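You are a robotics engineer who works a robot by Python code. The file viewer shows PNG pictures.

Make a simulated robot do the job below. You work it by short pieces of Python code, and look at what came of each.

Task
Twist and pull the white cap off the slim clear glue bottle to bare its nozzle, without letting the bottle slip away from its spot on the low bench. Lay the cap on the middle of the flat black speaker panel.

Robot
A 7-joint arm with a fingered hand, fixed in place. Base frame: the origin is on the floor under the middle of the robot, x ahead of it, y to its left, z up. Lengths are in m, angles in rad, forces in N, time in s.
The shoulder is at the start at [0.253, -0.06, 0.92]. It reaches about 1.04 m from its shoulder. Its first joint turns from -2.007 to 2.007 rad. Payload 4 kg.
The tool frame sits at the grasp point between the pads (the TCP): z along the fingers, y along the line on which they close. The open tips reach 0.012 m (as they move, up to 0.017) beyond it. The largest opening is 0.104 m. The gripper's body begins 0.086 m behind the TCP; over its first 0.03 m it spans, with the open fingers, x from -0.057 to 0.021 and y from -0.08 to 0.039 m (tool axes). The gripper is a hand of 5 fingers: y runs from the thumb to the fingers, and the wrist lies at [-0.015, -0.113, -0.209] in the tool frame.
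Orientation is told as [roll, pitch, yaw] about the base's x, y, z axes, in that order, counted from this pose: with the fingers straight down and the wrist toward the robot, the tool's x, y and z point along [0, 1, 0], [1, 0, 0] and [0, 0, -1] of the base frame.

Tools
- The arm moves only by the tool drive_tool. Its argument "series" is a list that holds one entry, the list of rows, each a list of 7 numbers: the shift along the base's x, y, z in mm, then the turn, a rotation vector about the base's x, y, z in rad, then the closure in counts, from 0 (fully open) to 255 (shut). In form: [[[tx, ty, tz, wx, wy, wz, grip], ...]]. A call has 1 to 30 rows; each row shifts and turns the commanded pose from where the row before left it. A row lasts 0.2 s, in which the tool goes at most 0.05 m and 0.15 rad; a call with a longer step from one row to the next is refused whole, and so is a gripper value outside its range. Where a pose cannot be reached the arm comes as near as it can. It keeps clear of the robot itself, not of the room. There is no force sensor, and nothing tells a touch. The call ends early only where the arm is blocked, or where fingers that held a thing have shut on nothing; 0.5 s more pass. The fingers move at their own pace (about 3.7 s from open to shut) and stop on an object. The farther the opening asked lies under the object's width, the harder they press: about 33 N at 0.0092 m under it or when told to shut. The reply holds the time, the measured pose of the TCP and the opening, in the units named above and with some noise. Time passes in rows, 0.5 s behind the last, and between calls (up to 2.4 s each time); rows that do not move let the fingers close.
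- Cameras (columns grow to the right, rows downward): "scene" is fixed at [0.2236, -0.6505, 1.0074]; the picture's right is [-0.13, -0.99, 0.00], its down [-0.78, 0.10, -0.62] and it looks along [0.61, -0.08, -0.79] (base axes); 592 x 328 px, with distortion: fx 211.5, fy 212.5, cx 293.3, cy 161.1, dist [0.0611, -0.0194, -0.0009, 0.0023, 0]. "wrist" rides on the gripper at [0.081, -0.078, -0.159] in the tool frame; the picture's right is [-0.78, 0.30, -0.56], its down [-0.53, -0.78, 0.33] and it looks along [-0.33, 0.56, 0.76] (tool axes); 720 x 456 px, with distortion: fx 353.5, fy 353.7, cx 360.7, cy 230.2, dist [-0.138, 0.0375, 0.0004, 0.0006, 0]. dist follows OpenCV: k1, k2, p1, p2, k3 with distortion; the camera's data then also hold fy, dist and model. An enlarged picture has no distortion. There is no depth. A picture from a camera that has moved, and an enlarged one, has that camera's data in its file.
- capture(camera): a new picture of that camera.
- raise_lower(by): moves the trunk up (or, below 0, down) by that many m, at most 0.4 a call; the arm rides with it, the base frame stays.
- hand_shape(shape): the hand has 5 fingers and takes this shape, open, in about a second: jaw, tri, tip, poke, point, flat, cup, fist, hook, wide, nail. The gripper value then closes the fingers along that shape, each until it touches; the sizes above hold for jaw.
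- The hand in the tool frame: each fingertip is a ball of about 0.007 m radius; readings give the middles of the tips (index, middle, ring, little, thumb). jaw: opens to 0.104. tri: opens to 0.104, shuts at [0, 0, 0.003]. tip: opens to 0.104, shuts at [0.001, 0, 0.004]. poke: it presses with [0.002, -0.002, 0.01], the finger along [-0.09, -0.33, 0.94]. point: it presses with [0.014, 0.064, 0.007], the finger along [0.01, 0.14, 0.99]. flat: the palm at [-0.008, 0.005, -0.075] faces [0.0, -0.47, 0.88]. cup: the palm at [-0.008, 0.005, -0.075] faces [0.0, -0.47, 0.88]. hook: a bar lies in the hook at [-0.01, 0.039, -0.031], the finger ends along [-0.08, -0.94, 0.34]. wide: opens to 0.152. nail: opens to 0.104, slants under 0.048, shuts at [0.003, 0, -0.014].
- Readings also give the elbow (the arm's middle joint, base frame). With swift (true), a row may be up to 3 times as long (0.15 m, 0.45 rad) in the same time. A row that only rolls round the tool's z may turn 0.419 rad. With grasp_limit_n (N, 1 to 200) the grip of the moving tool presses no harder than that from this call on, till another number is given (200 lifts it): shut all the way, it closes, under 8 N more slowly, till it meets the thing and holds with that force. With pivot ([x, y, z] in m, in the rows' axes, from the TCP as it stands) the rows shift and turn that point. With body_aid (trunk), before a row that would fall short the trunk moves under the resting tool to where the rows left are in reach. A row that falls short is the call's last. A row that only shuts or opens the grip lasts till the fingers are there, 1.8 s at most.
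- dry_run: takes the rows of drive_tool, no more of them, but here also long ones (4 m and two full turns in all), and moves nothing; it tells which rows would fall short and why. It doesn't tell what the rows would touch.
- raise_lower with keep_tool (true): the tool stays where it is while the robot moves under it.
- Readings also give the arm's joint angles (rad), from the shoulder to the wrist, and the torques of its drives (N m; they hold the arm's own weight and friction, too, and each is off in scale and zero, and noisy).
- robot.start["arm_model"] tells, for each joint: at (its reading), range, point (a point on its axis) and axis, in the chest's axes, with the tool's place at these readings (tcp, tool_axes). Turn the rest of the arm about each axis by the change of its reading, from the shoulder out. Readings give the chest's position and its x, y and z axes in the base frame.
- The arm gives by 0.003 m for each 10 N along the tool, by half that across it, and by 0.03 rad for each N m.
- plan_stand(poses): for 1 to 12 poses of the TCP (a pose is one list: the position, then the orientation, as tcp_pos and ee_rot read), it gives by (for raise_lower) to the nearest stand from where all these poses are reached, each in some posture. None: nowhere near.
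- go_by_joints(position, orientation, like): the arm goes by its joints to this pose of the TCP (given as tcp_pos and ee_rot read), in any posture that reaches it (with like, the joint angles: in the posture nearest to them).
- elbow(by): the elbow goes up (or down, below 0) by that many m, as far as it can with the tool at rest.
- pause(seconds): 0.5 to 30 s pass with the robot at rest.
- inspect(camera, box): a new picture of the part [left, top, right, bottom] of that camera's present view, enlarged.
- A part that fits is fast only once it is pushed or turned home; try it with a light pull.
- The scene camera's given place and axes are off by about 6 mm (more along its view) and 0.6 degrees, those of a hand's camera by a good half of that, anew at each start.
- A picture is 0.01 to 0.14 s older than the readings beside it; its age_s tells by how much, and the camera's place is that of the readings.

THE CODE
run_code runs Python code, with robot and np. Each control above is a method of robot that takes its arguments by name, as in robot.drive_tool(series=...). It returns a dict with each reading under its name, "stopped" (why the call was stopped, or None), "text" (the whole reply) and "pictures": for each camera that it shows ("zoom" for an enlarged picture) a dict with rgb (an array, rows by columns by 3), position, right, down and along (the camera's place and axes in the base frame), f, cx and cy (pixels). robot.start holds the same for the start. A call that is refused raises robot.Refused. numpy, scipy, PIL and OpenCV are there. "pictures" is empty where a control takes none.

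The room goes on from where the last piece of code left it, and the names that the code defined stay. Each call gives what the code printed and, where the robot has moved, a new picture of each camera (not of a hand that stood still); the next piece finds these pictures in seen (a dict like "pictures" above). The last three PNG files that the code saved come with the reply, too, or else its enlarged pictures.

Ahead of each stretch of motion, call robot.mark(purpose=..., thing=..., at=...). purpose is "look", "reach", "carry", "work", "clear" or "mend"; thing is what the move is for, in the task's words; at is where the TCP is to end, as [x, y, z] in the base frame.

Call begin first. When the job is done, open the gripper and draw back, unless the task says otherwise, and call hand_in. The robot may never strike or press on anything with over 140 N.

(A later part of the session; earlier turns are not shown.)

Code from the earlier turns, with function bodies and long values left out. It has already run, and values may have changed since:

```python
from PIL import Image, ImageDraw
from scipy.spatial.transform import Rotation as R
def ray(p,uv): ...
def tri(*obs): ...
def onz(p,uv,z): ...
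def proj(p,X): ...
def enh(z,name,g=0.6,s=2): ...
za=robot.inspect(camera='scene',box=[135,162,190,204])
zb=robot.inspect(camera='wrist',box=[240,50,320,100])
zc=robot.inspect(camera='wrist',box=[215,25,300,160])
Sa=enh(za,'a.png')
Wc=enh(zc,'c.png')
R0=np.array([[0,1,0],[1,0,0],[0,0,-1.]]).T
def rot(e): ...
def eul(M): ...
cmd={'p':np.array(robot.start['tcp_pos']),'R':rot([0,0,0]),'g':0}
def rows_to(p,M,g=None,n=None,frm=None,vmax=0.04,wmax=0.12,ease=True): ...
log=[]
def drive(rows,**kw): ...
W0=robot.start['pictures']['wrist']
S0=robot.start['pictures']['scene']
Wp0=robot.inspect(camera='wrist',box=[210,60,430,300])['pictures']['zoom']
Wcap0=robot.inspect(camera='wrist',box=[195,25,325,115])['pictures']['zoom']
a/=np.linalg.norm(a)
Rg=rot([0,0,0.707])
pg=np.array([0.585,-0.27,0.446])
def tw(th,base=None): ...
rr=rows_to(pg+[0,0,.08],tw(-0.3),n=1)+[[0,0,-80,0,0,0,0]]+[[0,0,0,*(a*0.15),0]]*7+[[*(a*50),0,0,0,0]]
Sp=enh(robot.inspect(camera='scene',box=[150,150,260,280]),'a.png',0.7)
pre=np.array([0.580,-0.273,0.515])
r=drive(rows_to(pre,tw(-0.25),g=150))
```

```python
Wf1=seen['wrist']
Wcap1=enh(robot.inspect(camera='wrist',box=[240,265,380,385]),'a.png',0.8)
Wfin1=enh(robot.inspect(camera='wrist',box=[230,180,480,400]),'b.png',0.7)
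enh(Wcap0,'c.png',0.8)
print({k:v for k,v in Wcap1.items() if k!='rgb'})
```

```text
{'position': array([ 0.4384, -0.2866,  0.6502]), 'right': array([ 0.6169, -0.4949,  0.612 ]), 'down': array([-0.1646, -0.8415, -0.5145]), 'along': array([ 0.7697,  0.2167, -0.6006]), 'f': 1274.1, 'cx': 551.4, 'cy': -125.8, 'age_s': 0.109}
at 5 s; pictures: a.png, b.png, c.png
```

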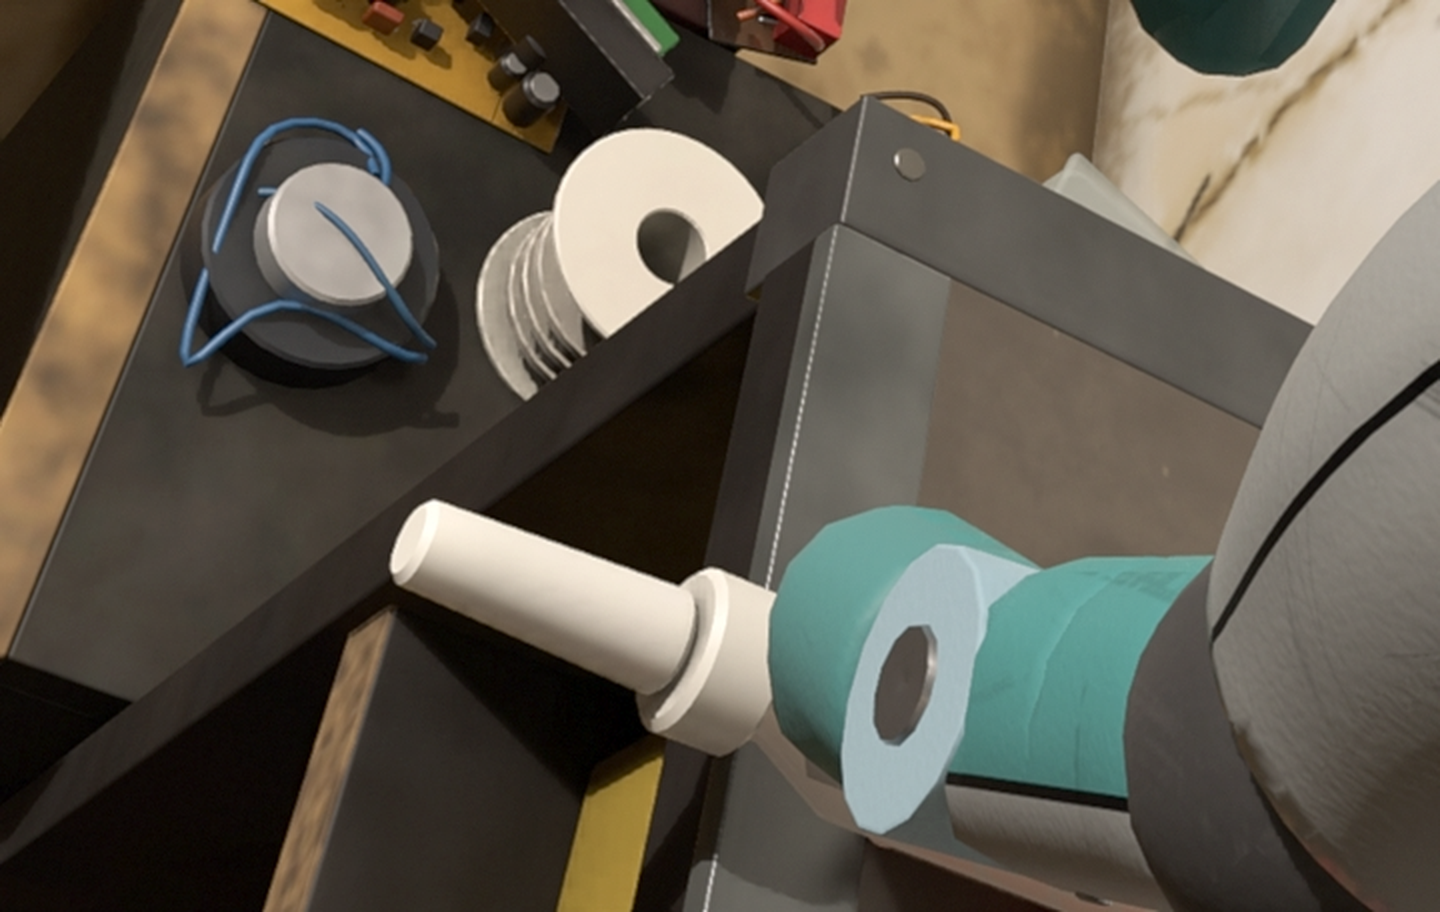

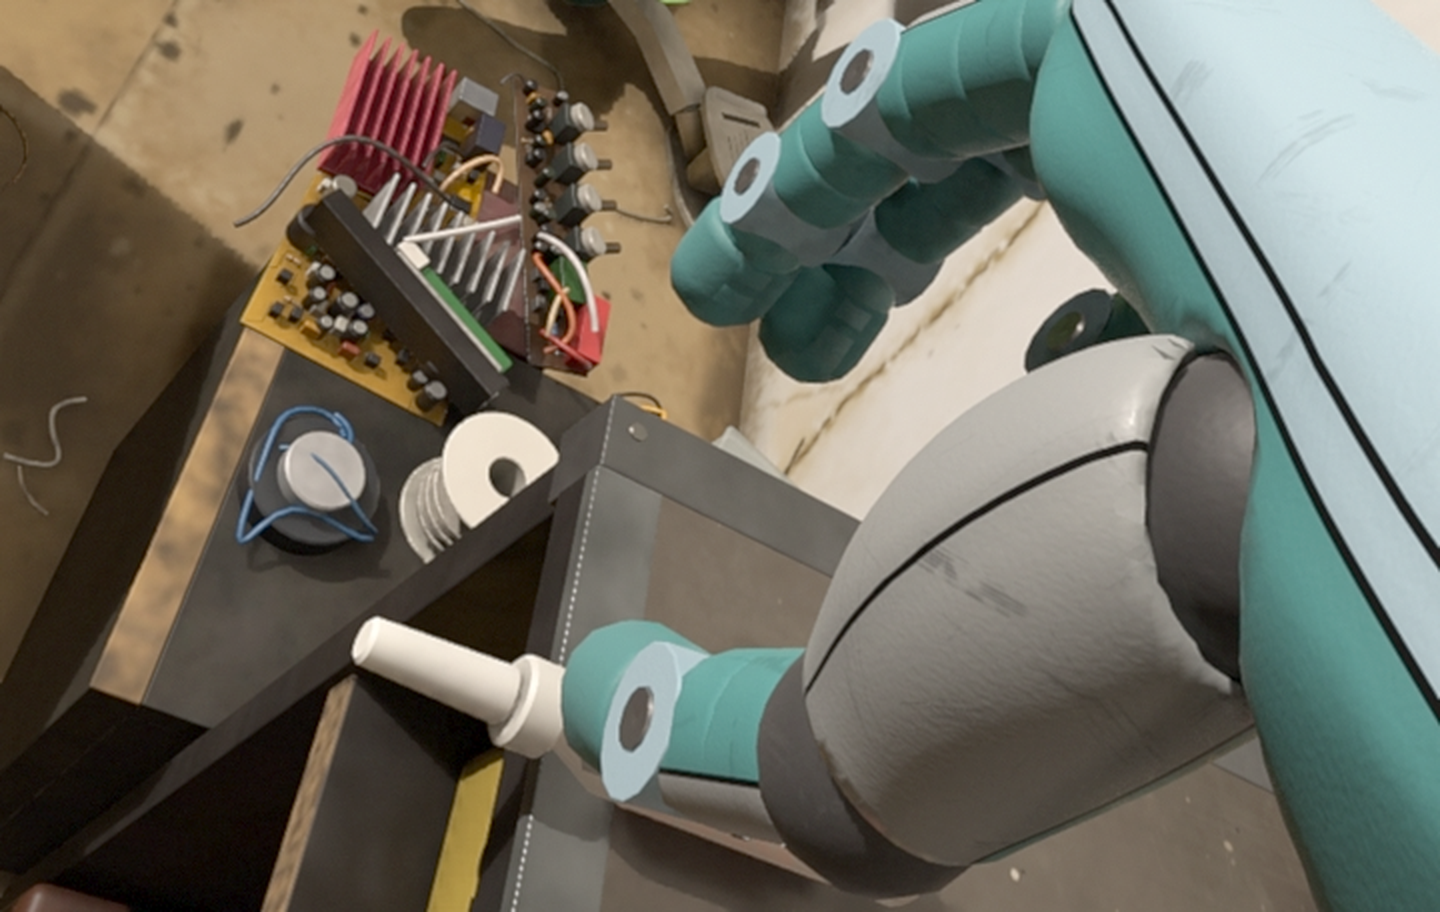

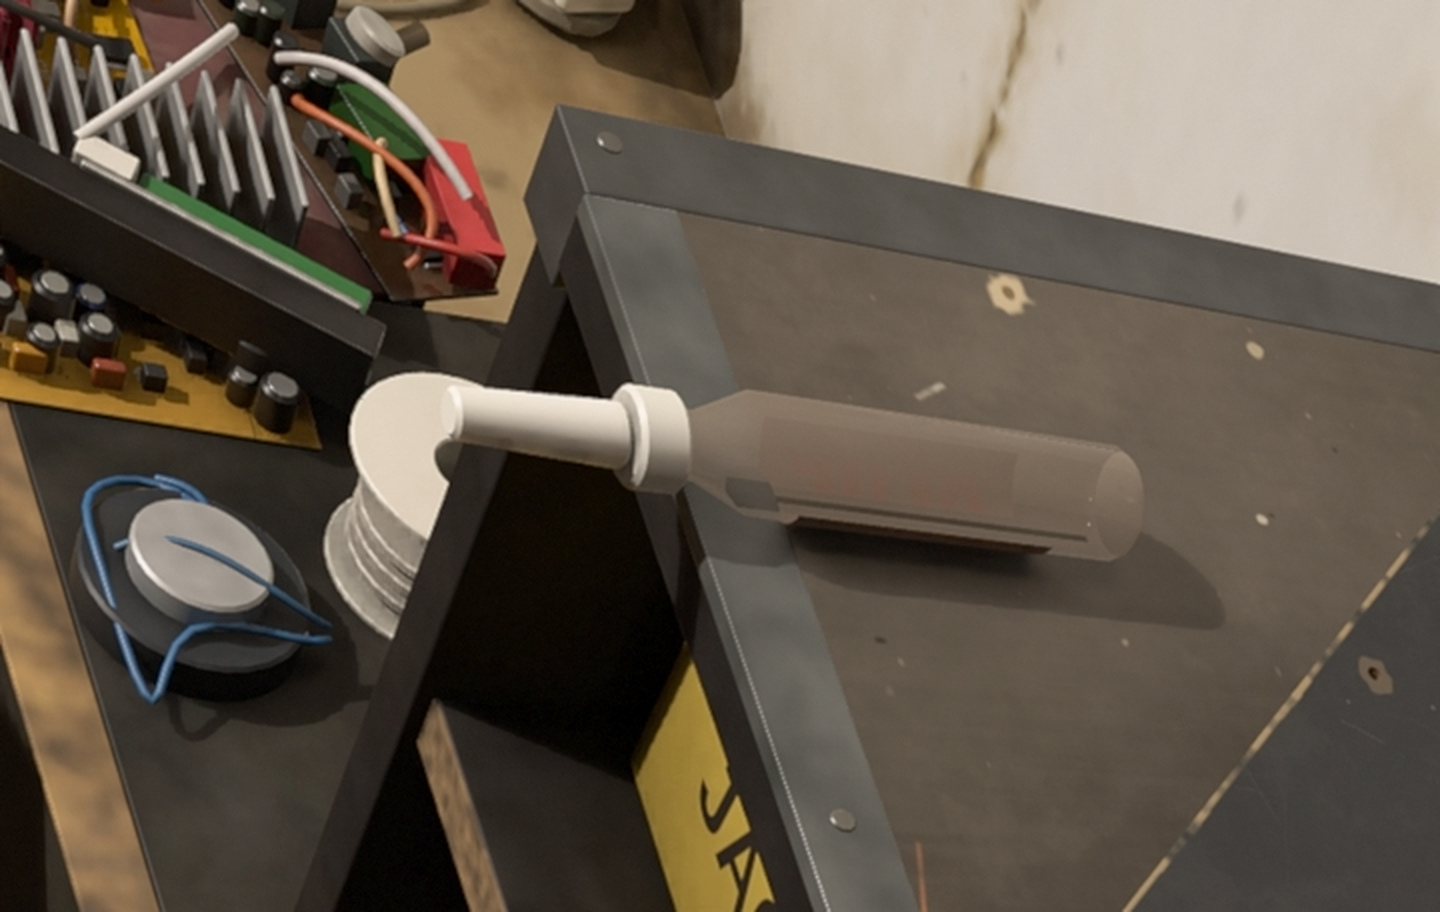

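```python
from scipy.optimize import least_squares
def h(u,v): return ((u-.5)/2,(v-.5)/2)
obs=[] # name, view key, picture, uv
def add(key,p,d):
    for n,uv in d.items(): obs.append((n,key,p,h(*uv)))
add('w1',Wcap1,dict(tip=(411,541),base=(662,640),rivet=(909,163),corner=(865,95),junc=(950,277),fj=(840,223),wire=(319,206),capa=(541,88),yb=(553,152),V=(188,362)))
add('w0',Wcap0,dict(tip=(449,412),base=(616,434),rivet=(610,142),corner=(559,104),junc=(679,211),fj=(585,193),wire=(169,540),capa=(280,387),yb=(320,448),V=(152,699),bottom=(1117,503),spot=(1007,293),rivet2=(842,820),sTL=(1375,675)))
add('s',Sa,dict(tip=(290,591),base=(420,496),rivet=(354,265),corner=(309,272),junc=(427,271),fj=(357,316),bottom=(829,191),spot=(701,90),rivet2=(724,615),sTL=(1008,191)))
add('s',Sp,dict(st=(575,76),ant=(546,310),sTR=(707,63),sR1=(748,117),sL2=(464,288),sR3=(705,469),sB2=(636,559),sB1=(455,575),hole=(587,488),sq=(637,476),cTL=(515,65),cBR=(718,572)))
add('w0',Wp0,dict(st=(849,141),ant=(724,396),sTR=(991,261),sR1=(1013,364),sL2=(635,281),sR3=(835,738),sB2=(723,787),sB1=(502,637),hole=(697,651),sq=(758,686),cTL=(788,64),cBR=(800,868)))
def C(p): return np.stack([p['right'],p['down'],p['along']],1)
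def corr(p,e):
    q=dict(p);M=C(p);q['position']=p['position']+M@e[:3];M=M@R.from_rotvec(e[3:]).as_matrix()
    q['right'],q['down'],q['along']=M.T;return q
def tipsW(r): return np.array(r['tcp_pos'])+np.array(r['fingertips'])@rot(r['ee_rot']).T
T=tipsW(log[-1]);print('tips proj',proj(Wfin1,T[[0,1,4]])*2+.5)
fixed=[]
def bundle():
    names=sorted({o[0] for o in obs});keys=sorted({o[1] for o in obs if o[1]!='s'})
    X0=np.array([tri(*[(o[2],o[3]) for o in obs if o[0]==n])[0] for n in names])
    nk=len(keys)
    def un(x): return x[:6],x[6:12],dict(zip(keys,x[12:12+6*nk].reshape(-1,6))),dict(zip(names,x[12+6*nk:].reshape(-1,3)))
    def res(x):
        ew,es,ek,P=un(x);r=[ew/np.r_[[.0025]*3,[.004]*3],es/np.r_[.004,.004,.007,[.007]*3]]+[e/np.r_[[.0004]*3,[.0015]*3] for e in ek.values()]
        for n,k,p,uv in obs:
            q=corr(p,es if k=='s' else ew+ek[k]);r.append((proj(q,P[n])[0]-uv)/0.8)
        for k,p,X,uv,sg in fixed: r.append((proj(corr(p,ew),X)[0]-uv)/sg)
        return np.concatenate(r)
    s=least_squares(res,np.r_[np.zeros(12+6*nk),X0.ravel()],x_scale=1e-3,loss='soft_l1')
    ew,es,ek,P=un(s.x);sd=un(np.sqrt(np.diag(np.linalg.inv(s.jac.T@s.jac))))
    print('cost',s.cost,'ew',ew,'es',es,ek);return ew,es,ek,P,sd[3]
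ew,es,ek,P,sd=bundle()
for n in P: print(n,P[n],sd[n])
print(P['tip']-P['base'],P['tip']-P['bottom'])
print('tips proj corr',proj(corr(Wfin1,ew),T[[0,1,4]])*2+.5)
```

```text
tips proj [[733.8584 270.7842]
 [822.1723 316.2571]
 [652.8416 660.4094]]
cost 10.292597945616048 ew [ 0.0011 -0.0011  0.0006  0.0025  0.0007  0.0023] es [-0.0001  0.0066 -0.003  -0.0051  0.0018 -0.0043] {'w0': array([ 0.    , -0.    , -0.    ,  0.0006,  0.0002, -0.0001]), 'w1': array([-0.    , -0.    ,  0.    , -0.0002, -0.0001,  0.0004])}
V [ 0.6769 -0.1953  0.2119] [0.0038 0.0025 0.0047]
ant [ 0.4894 -0.4299  0.4794] [0.0028 0.0023 0.0038]
base [ 0.5749 -0.2837  0.4535] [0.0029 0.002  0.0036]
bottom [ 0.6365 -0.3449  0.4534] [0.0034 0.0023 0.0038]
cBR [ 0.3528 -0.5227  0.4735] [0.0026 0.0024 0.004 ]
cTL [ 0.6551 -0.3882  0.4802] [0.0039 0.0025 0.0041]
capa [ 0.7721 -0.1688  0.2154] [0.0057 0.003  0.0061]
corner [ 0.6347 -0.2436  0.4458] [0.0036 0.0022 0.004 ]
fj [ 0.6235 -0.2551  0.4449] [0.0034 0.0021 0.0039]
hole [ 0.3966 -0.4611  0.4782] [0.0025 0.0023 0.0039]
junc [ 0.6334 -0.2656  0.4451] [0.0035 0.0022 0.0038]
rivet [ 0.6346 -0.2526  0.4467] [0.0035 0.0021 0.0039]
rivet2 [ 0.5474 -0.3403  0.4454] [0.0028 0.0021 0.0037]
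sB1 [ 0.3652 -0.4074  0.4779] [0.0023 0.0021 0.0038]
sB2 [ 0.3613 -0.4871  0.4776] [0.0025 0.0023 0.0039]
sL2 [ 0.5088 -0.3846  0.4781] [0.0028 0.0022 0.0038]
sR1 [ 0.5985 -0.5295  0.4806] [0.0037 0.0028 0.0042]
sR3 [ 0.3976 -0.5158  0.4784] [0.0027 0.0024 0.004 ]
sTL [ 0.6117 -0.3932  0.48  ] [0.0031 0.0024 0.0037]
sTR [ 0.6427 -0.5031  0.48  ] [0.004  0.0028 0.0042]
spot [ 0.6711 -0.31    0.4456] [0.0037 0.0023 0.004 ]
sq [ 0.3984 -0.4842  0.4782] [0.0026 0.0023 0.0039]
st [ 0.6426 -0.4249  0.48  ] [0.0038 0.0026 0.0041]
tip [ 0.5569 -0.2664  0.4543] [0.0028 0.002  0.0037]
wire [ 0.7089 -0.1782  0.2212] [0.0043 0.0026 0.005 ]
yb [ 0.7778 -0.1793  0.2014] [0.0057 0.003  0.0061]
[-0.018   0.0173  0.0007] [-0.0796  0.0785  0.0009]
tips proj corr [[725.8099 281.9627]
 [814.7089 327.119 ]
 [644.1396 674.6815]]
at 5 s; pictures: none, as the robot has not moved
```

```python
for rr_,w in ((robot.start,W0),(log[-1],Wf1)):
    M=rot(rr_['ee_rot']);print(M.T@(w['position']-rr_['tcp_pos']),(M.T@C(w)).T.ravel())
a=P['tip']-P['bottom'];a[2]=0;a/=np.linalg.norm(a)
yaw=np.arctan2(-a[0],a[1]);print(a,yaw)
Rg=rot([0,0,yaw]);Mg=tw(-0.25)
cc=P['base']+a*0.0135
pg=cc-Mg@np.array([0,0,0.0035])
r1=log[-1]
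robot.mark(purpose='reach',thing='white cap of the glue bottle',at=pg.tolist())
r2=drive(rows_to(pg-Mg[:,2]*0.028,Mg,g=160,n=5))
```

```text
[ 0.0815 -0.0808 -0.1574] [-0.7752  0.2957 -0.5581 -0.5348 -0.7774  0.3312 -0.336   0.5552  0.7608]
[ 0.0818 -0.0803 -0.1592] [-0.7758  0.2969 -0.5568 -0.5359 -0.7758  0.3331 -0.3331  0.5569  0.761 ]
[-0.7117  0.7025  0.    ] 0.7918549973879051
clock: 6.9
tcp_pos: [0.5588, -0.2794, 0.4831]
ee_rot: [0.007, -0.25, 0.791]
grip_width: 0.0386
shape: tri
fingertips: [[0.0084, 0.0254, 0.0036], [-0.0087, 0.0273, 0.0032], [-0.0247, -0.0078, -0.0551], [-0.0364, -0.008, -0.0621], [0.0015, -0.0276, 0.0033]]
joint angles: [1.033, 1.197, -0.007, 2.07, -1.731, -0.876, -0.155]
joint torques: [-1.13, -25.16, 0.69, -2.28, -0.01, -1.27, 0.23]
elbow: [0.4642, -0.4127, 1.0393]
joints allow a turn about the tool's z of: [6.283, -4.014]
trunk travel left (down, up): [-0.455, 0.455]
chest position: [0.254, -0.001, 0.9193]
chest axes: [[1.0, 0.0, -0.001], [0.0, 1.0, 0.0011], [0.001, -0.0011, 1.0]]
cmd [ 0.5598 -0.2797  0.4841] [ 0.     -0.25    0.7919] 160.0 stopped None
at 7 s; pictures: scene, wrist
```

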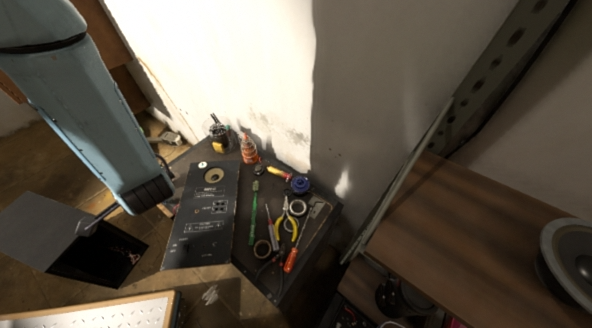

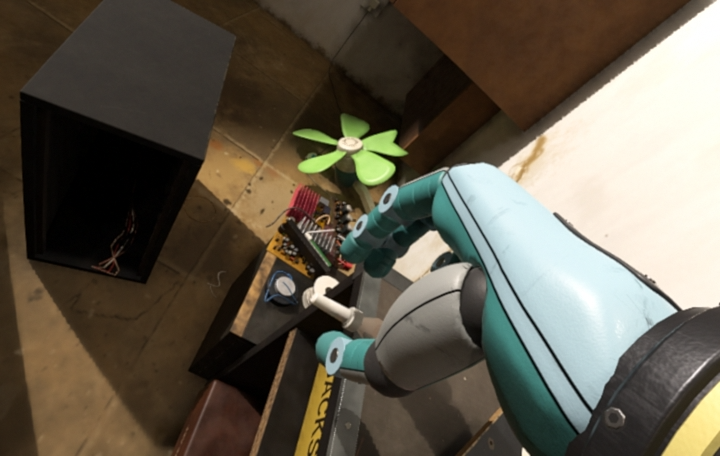

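```python
Wf2=seen['wrist']
Wcap2=enh(robot.inspect(camera='wrist',box=[265,225,405,385]),'a.png',0.8)
S2=enh(robot.inspect(camera='scene',box=[110,145,200,215]),'b.png',0.7)
M=rot(r2['ee_rot']);print(M.T@(Wf2['position']-r2['tcp_pos']),(M.T@C(Wf2)).T.ravel())
print({k:v for k,v in Wcap2.items() if k!='rgb'})
for n in ['tip','base','rivet','corner','junc','fj','wire','capa','yb','V']: print(n,proj(corr(Wcap2,ew),P[n])*2+.5)
print(proj(corr(Wcap2,ew),tipsW(r2)[[0,1,4]])*2+.5)
```

```text
[ 0.0804 -0.0801 -0.1607] [-0.7758  0.2953 -0.5574 -0.5346 -0.777   0.3324 -0.335   0.556   0.7608]
{'position': array([ 0.4198, -0.3072,  0.6195]), 'right': array([ 0.6596, -0.4419,  0.6079]), 'down': array([-0.0924, -0.8504, -0.5179]), 'along': array([ 0.746 ,  0.2855, -0.6018]), 'f': 973.2, 'cx': 434.0, 'cy': 14.3, 'age_s': 0.115}
tip [[601.6492 394.1164]]
base [[779.9517 497.2695]]
rivet [[947.6005 202.9019]]
corner [[915.7021 151.4372]]
junc [[976.887  290.4308]]
fj [[897.1702 237.8691]]
wire [[434.1987 316.1142]]
capa [[597.9044 249.4449]]
yb [[602.1481 300.6035]]
V [[333.03   423.0522]]
[[814.714  148.9878]
 [944.4756 213.8375]
 [698.0242 651.8687]]
at 7 s; pictures: a.png, b.png
```

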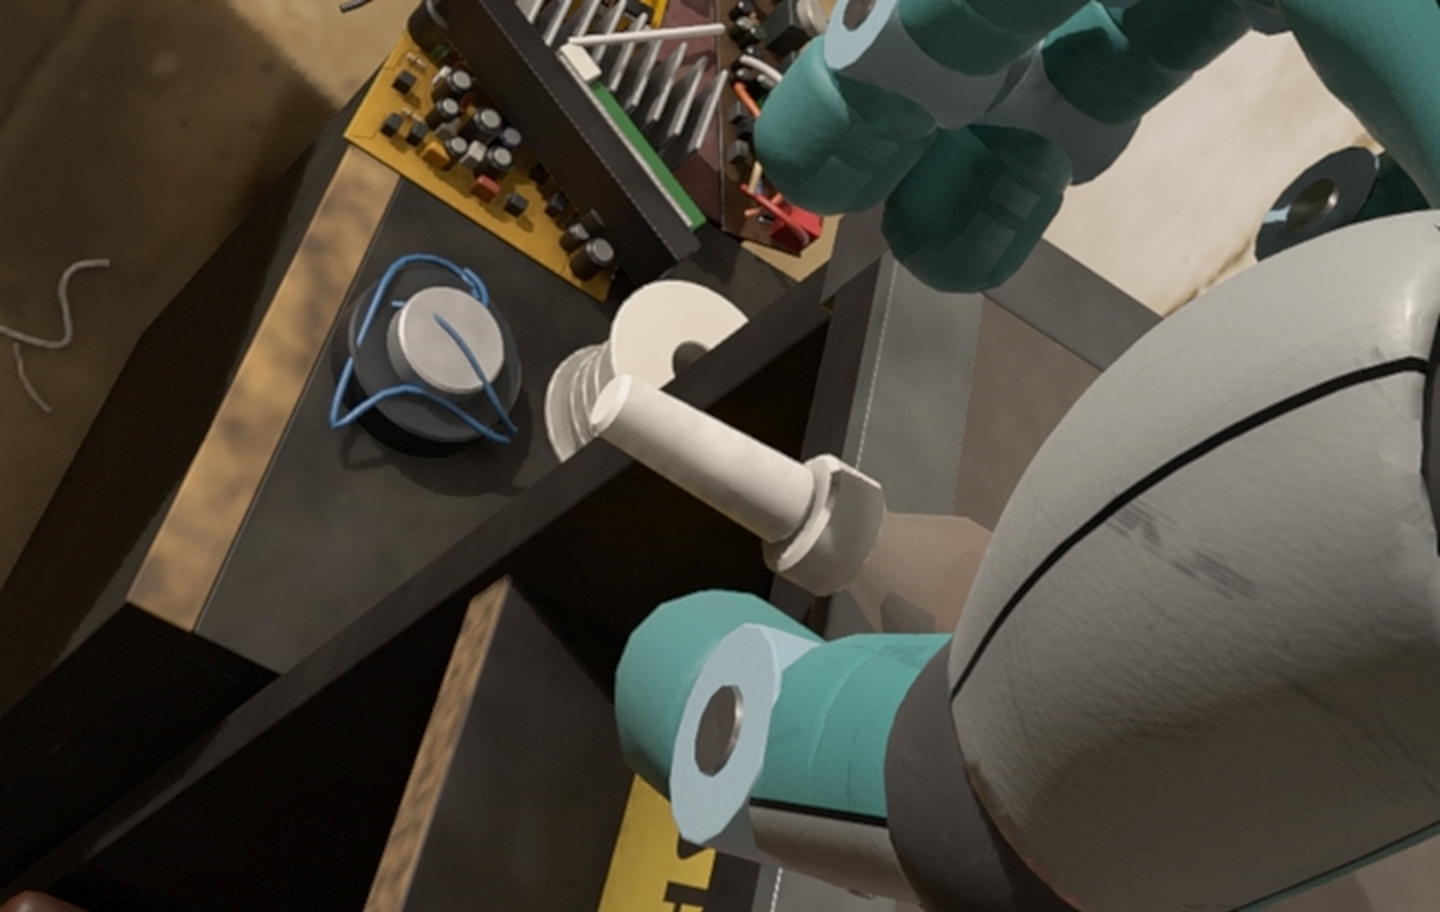

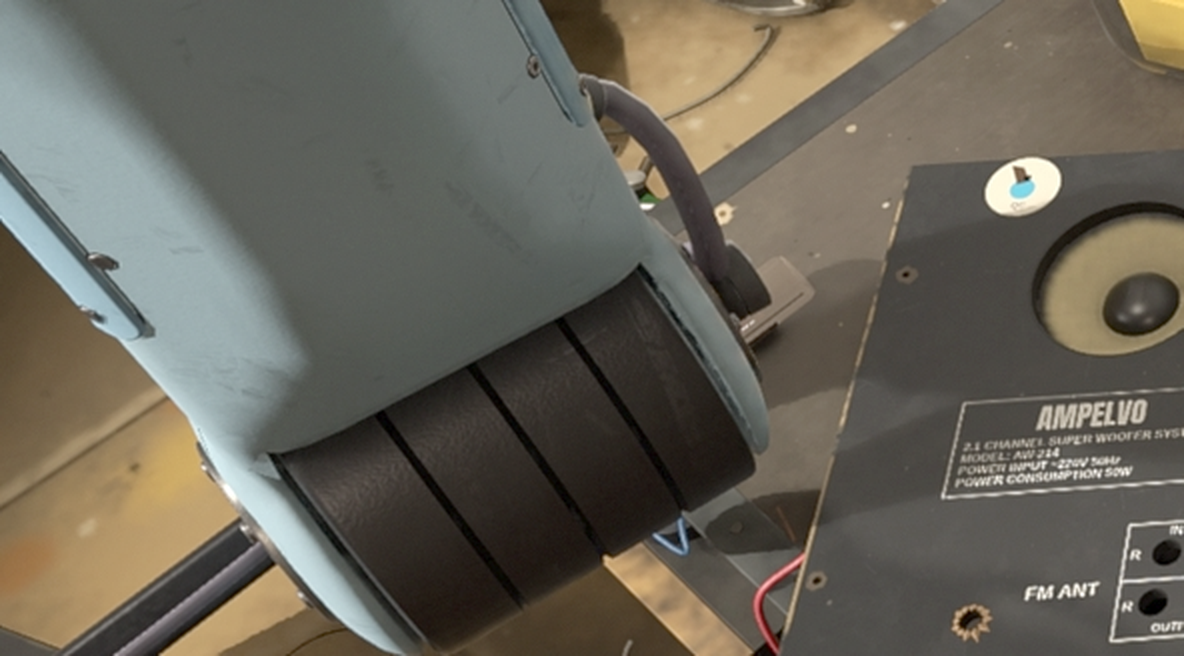

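```python
add('w2',Wcap2,dict(tip=(610,405),base=(788,505),wire=(438,319),capa=(599,251),yb=(605,303),V=(334,427),junc=(981,293),shelf=(508,577),ws1=(128,603),ws2=(191,631),ybl=(345,135),rivet2=(857,893)))
obs.pop()
add('w1',Wcap1,dict(shelf=(393,609)));add('w0',Wcap0,dict(shelf=(438,701)))
add('w1',Wfin1,dict(ws1=(92,685),ws2=(141,702),ybl=(242,323)));add('w0',Wc,dict(ws1=(286,654),ws2=(341,654),ybl=(160,259)))
ew,es,ek,P,sd=bundle()
for n in ['tip','base','bottom','rivet','junc','fj','spot','ant']: print(n,P[n],sd[n])
T=tipsW(r2);T1=tipsW(r1)
fixed=[('w2',Wcap2,T[0],h(820,152),5),('w2',Wcap2,T[1],h(948,228),5),('w2',Wcap2,T[4],h(705,680),7),('w1',Wfin1,T1[0],h(722,275),4),('w1',Wfin1,T1[1],h(812,332),4),('w1',Wfin1,T1[4],h(630,686),6)]
ew,es,ek,P,sd=bundle()
for n in ['tip','base','bottom','rivet','junc','fj','spot','ant']: print(n,P[n],sd[n])
print(P['tip']-P['base'],P['tip']-P['bottom'])
for n in ['tip','base']: print(n,cmd['R'].T@(P[n]-cmd['p']),rot(r2['ee_rot']).T@(P[n]-r2['tcp_pos']))
```

```text
cost 19.27434470233582 ew [ 0.0017 -0.0018  0.0014  0.0029  0.0003  0.0017] es [ 0.      0.0058 -0.002  -0.0043  0.0012 -0.0049] {'w0': array([ 0.0001, -0.    , -0.    ,  0.0011,  0.0003, -0.    ]), 'w1': array([ 0.0004,  0.0003, -0.0001, -0.0004, -0.0007, -0.0001]), 'w2': array([-0.0005, -0.0003,  0.0002, -0.0001,  0.0004,  0.0003])}
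tip [ 0.5582 -0.2664  0.4544] [0.0025 0.002  0.0037]
base [ 0.5762 -0.2836  0.4537] [0.0026 0.002  0.0036]
bottom [ 0.6379 -0.3448  0.4535] [0.003  0.0023 0.0038]
rivet [ 0.636  -0.2524  0.4468] [0.0031 0.0021 0.0038]
junc [ 0.6349 -0.2653  0.445 ] [0.003  0.0021 0.0038]
fj [ 0.6248 -0.255   0.4449] [0.003  0.0021 0.0038]
spot [ 0.6725 -0.3098  0.4456] [0.0033 0.0023 0.0039]
ant [ 0.4908 -0.4299  0.4794] [0.0027 0.0022 0.004 ]
cost 21.951342944535483 ew [ 0.0012 -0.0016  0.0023  0.0035  0.0001  0.0015] es [ 0.      0.0061 -0.0013 -0.0041  0.001  -0.0051] {'w0': array([ 0.0001, -0.0001, -0.    ,  0.0012,  0.0003, -0.    ]), 'w1': array([ 0.0004,  0.0003, -0.0001, -0.0004, -0.0008, -0.0001]), 'w2': array([-0.0005, -0.0002,  0.0002, -0.0001,  0.0005,  0.0003])}
tip [ 0.5587 -0.266   0.4532] [0.0022 0.0008 0.0026]
base [ 0.5768 -0.2833  0.4525] [0.0023 0.0008 0.0025]
bottom [ 0.6386 -0.3444  0.4523] [0.0029 0.0009 0.0027]
rivet [ 0.6366 -0.2519  0.4456] [0.0028 0.001  0.0028]
junc [ 0.6355 -0.2649  0.4439] [0.0028 0.001  0.0027]
fj [ 0.6254 -0.2545  0.4438] [0.0027 0.001  0.0028]
spot [ 0.6732 -0.3094  0.4445] [0.0031 0.001  0.0028]
ant [ 0.4913 -0.4297  0.4783] [0.0025 0.0009 0.0029]
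[-0.018   0.0173  0.0007] [-0.0798  0.0784  0.0009]
tip [0.0104 0.0011 0.0321] [0.0092 0.0018 0.0314]
base [-0.0145  0.0013  0.0329] [-0.0157  0.002   0.032 ]
at 7 s; pictures: none, as the robot has not moved
```

```python
def overlay(p,pts,name,s=2,g=0.7,crop=None):
    im=Image.fromarray((255*(p['rgb']/255.)**g).astype(np.uint8));im=im.resize((im.width*s,im.height*s),Image.LANCZOS);d=ImageDraw.Draw(im)
    for X,rad in pts:
        v=X-p['position'];v/=np.linalg.norm(v);u=np.cross(v,[0,0,1.]);u/=np.linalg.norm(u);w=np.cross(v,u)
        c=proj(p,np.array([X+rad*(u*np.cos(t)+w*np.sin(t)) for t in np.linspace(0,2*np.pi,40)]))*s+(s-1)/2
        d.line([tuple(q) for q in c],fill=(255,0,0),width=1)
    if crop: im=im.crop([c*s for c in crop])
    im.save(name)
T0=tipsW(robot.start)
overlay(corr(W0,ew),[(t,.007) for t in T0],'a.png',s=4,crop=[260,170,480,456])
overlay(corr(Sp,es),[(t,.007) for t in T0],'b.png',s=5,crop=[100,200,300,328])
overlay(corr(Wcap2,ew),[(t,.007) for t in T],'c.png')
```

```text
at 7 s; pictures: a.png, b.png, c.png
```

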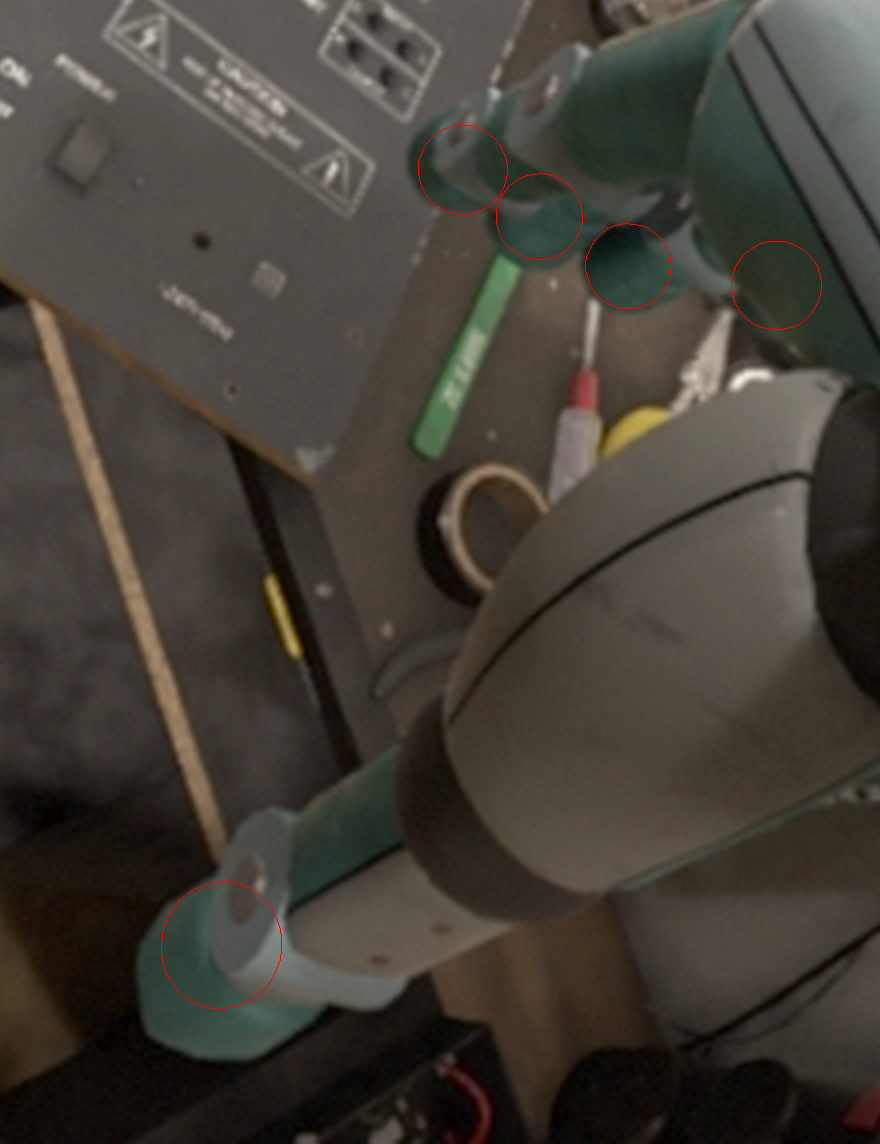

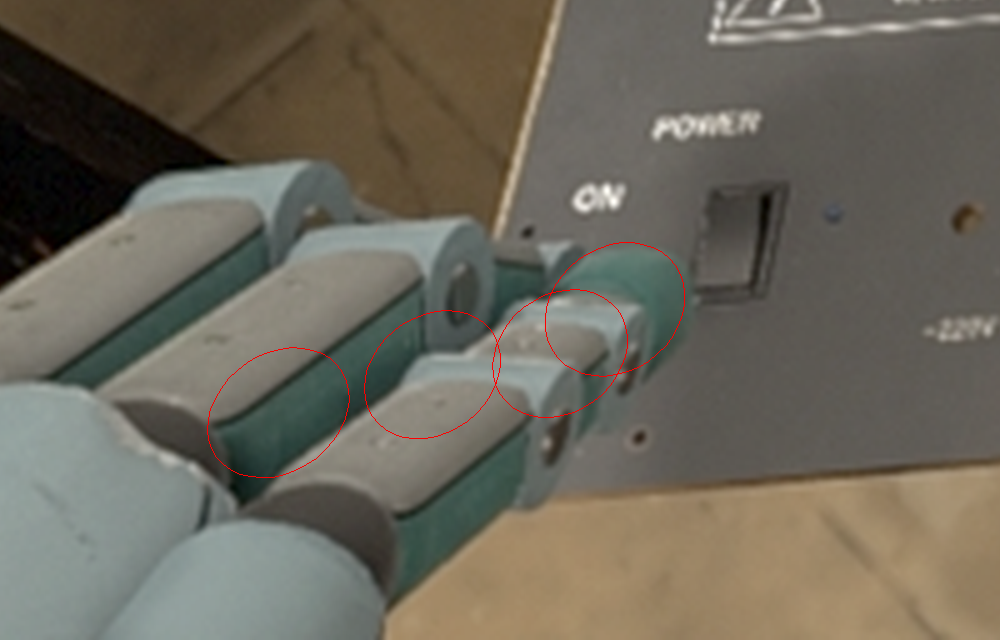

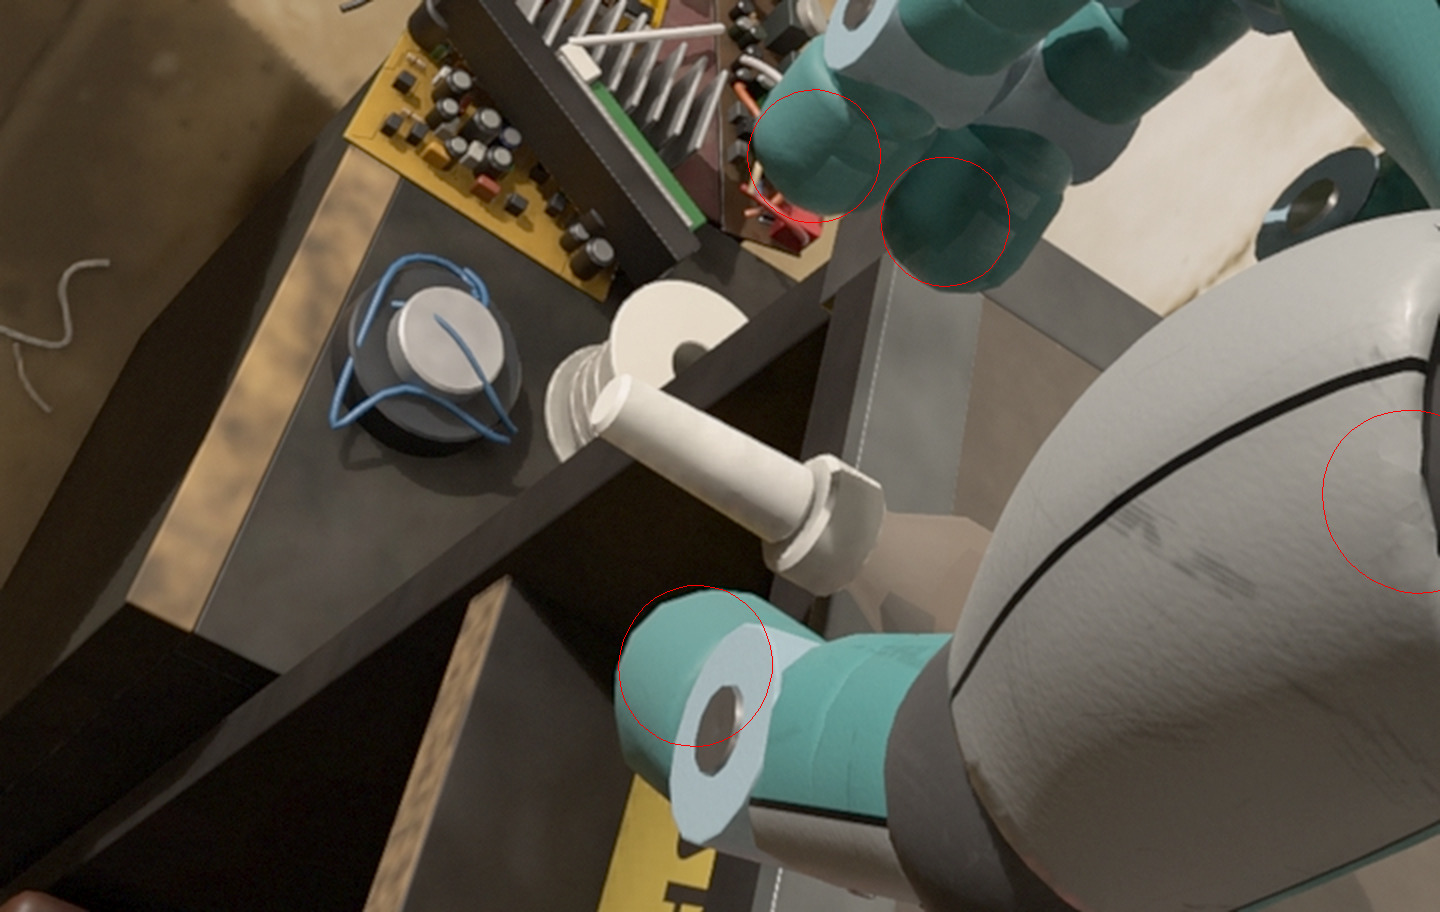

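```python
pg=cmd['p']+Mg@np.array([-0.0005,0.0018,0.030])
robot.mark(purpose='reach',thing='white cap of the glue bottle',at=pg.tolist())
r3=drive(rows_to(pg,Mg,g=205,n=5),grasp_limit_n=20)
Wcap3=enh(robot.inspect(camera='wrist',box=[290,220,420,340]),'a.png',0.8)
for n in ['tip','base']: print(n,proj(corr(Wcap3,ew),P[n])*2+.5,rot(r3['ee_rot']).T@(P[n]-r3['tcp_pos']))
S3=enh(robot.inspect(camera='scene',box=[135,162,190,204]),'b.png',0.7)
```

```text
clock: 8.5
tcp_pos: [0.5652, -0.2739, 0.4553]
ee_rot: [0.007, -0.25, 0.791]
grip_width: 0.0183
shape: tri
fingertips: [[0.0096, 0.0169, 0.0033], [-0.0095, 0.0169, 0.0042], [-0.0247, -0.0078, -0.0551], [-0.0351, -0.0085, -0.0612], [0.0009, -0.0165, 0.0029]]
joint angles: [1.033, 1.269, 0.019, 2.023, -1.703, -0.85, -0.182]
joint torques: [-0.86, -25.33, 1.29, -1.26, -0.11, -1.26, 0.3]
elbow: [0.465, -0.4198, 1.0076]
joints allow a turn about the tool's z of: [6.109, -4.014]
trunk travel left (down, up): [-0.455, 0.455]
chest position: [0.2542, -0.0011, 0.9209]
chest axes: [[1.0, 0.0, -0.001], [0.0, 1.0, 0.0011], [0.001, -0.0011, 1.0]]
cmd [ 0.5666 -0.2736  0.4554] [ 0.     -0.25    0.7919] 205.0 stopped None
tip [[597.8627 506.789 ]] [0.0101 0.0005 0.0024]
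base [[862.6793 667.586 ]] [-0.0148  0.0007  0.0029]
at 9 s; pictures: scene, wrist, a.png, b.png
```

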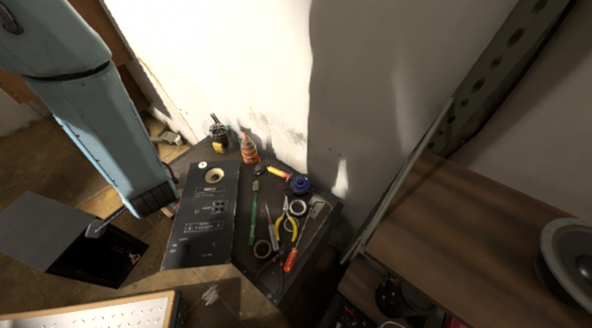

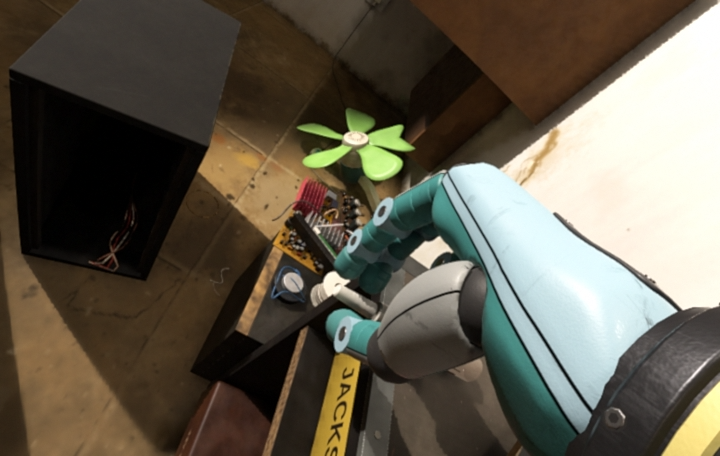

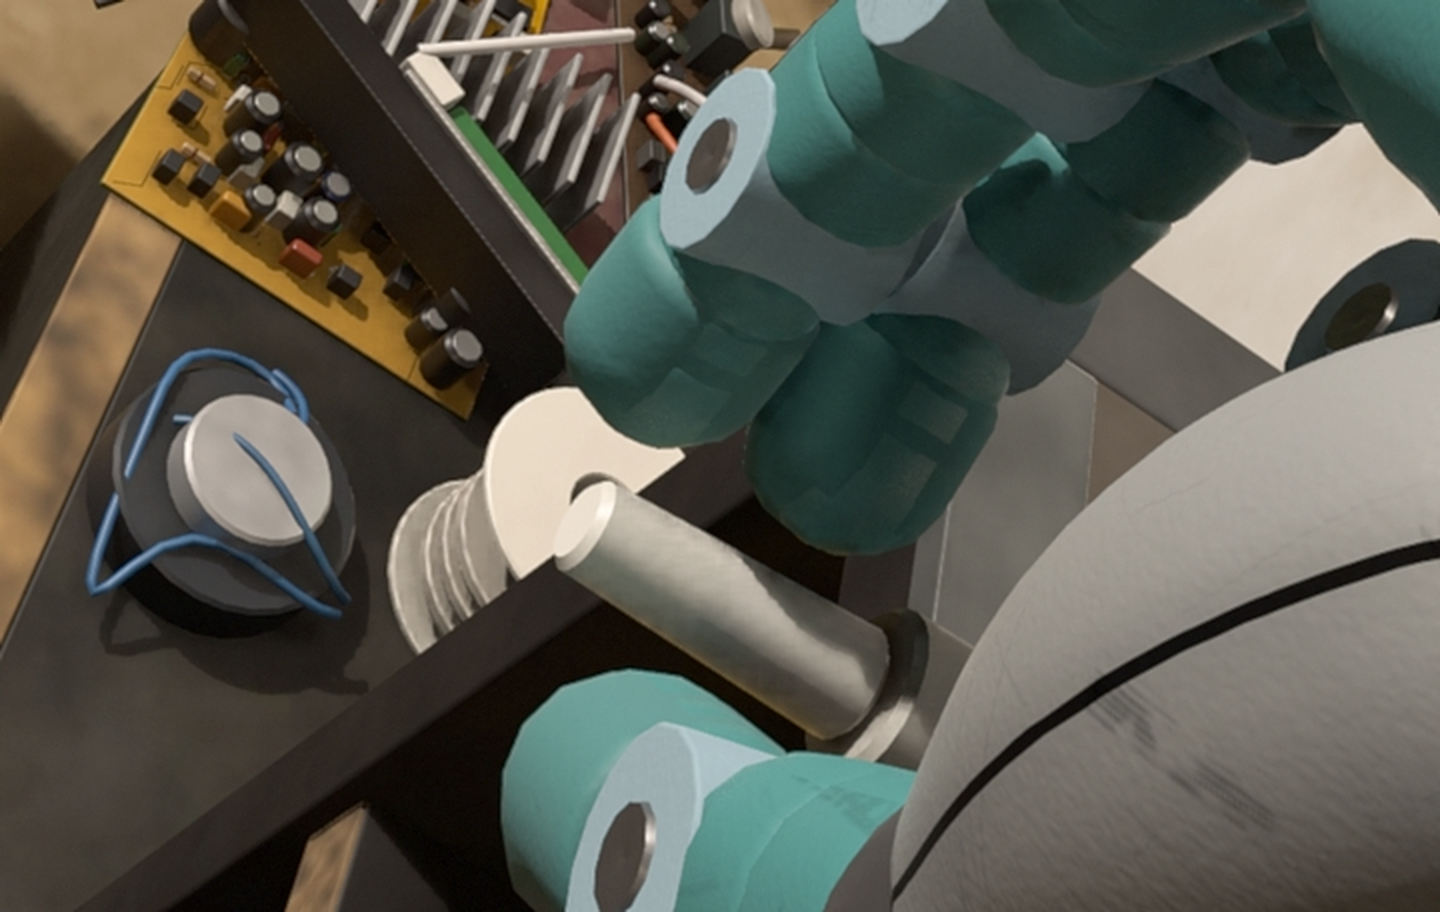

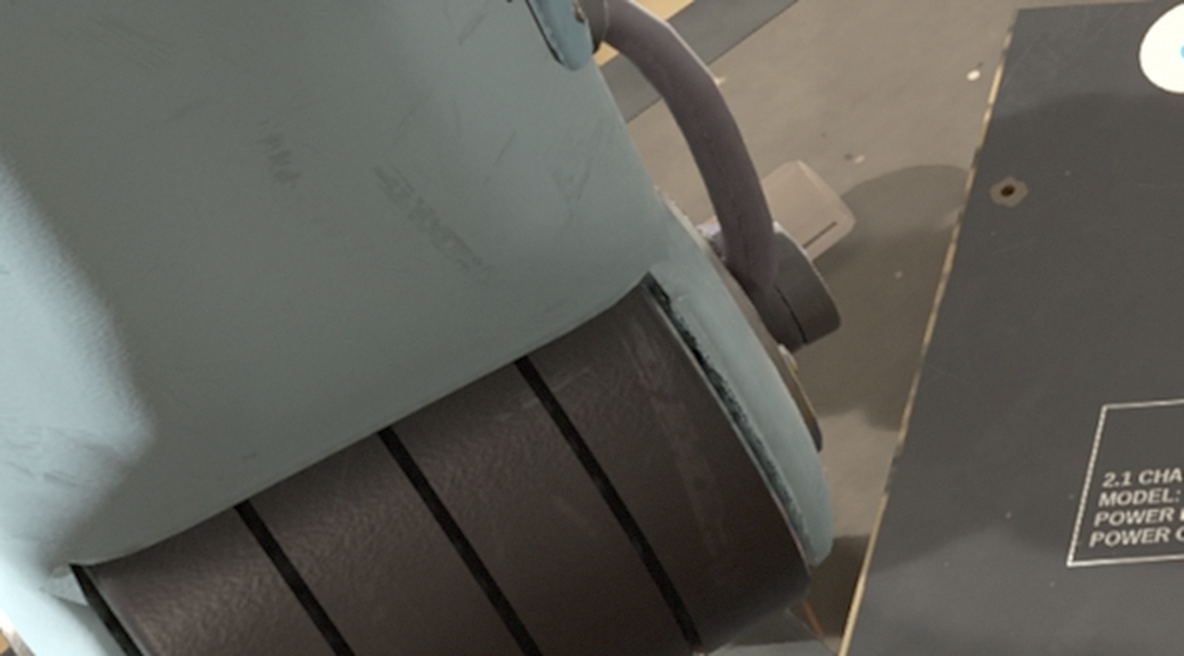

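```python
Wb3=robot.inspect(camera='wrist',box=[300,240,510,400])['pictures']['zoom']
r4=drive([[0,0,0,0,0,0,255],[0,0,0,0,0,0,255]],grasp_limit_n=20)
Wcap4=enh(robot.inspect(camera='wrist',box=[290,220,420,340]),'a.png',0.7)
Wb4=enh(robot.inspect(camera='wrist',box=[300,240,510,400]),'c.png',0.7)
S4=enh(robot.inspect(camera='scene',box=[135,162,190,204]),'b.png',0.7)
```

```text
clock: 10.6
tcp_pos: [0.5651, -0.2739, 0.4553]
ee_rot: [0.007, -0.25, 0.791]
grip_width: 0.0001
shape: tri
fingertips: [[0.0082, 0.0066, 0.0035], [-0.0094, 0.0029, 0.0024], [-0.0233, -0.0061, -0.0625], [-0.0364, -0.0071, -0.069], [0.0016, 0.0017, 0.0004]]
joint angles: [1.035, 1.269, 0.019, 2.023, -1.702, -0.85, -0.182]
joint torques: [-1.07, -25.24, 0.67, -1.13, -0.17, -1.34, 0.35]
elbow: [0.465, -0.4198, 1.0076]
joints allow a turn about the tool's z of: [6.109, -4.014]
trunk travel left (down, up): [-0.455, 0.455]
chest position: [0.2542, -0.0011, 0.9209]
chest axes: [[1.0, 0.0, -0.001], [0.0, 1.0, 0.0011], [0.001, -0.0011, 1.0]]
cmd [ 0.5666 -0.2736  0.4554] [ 0.     -0.25    0.7919] 255.0 stopped None
at 11 s; pictures: scene, wrist, a.png, c.png, b.png
```

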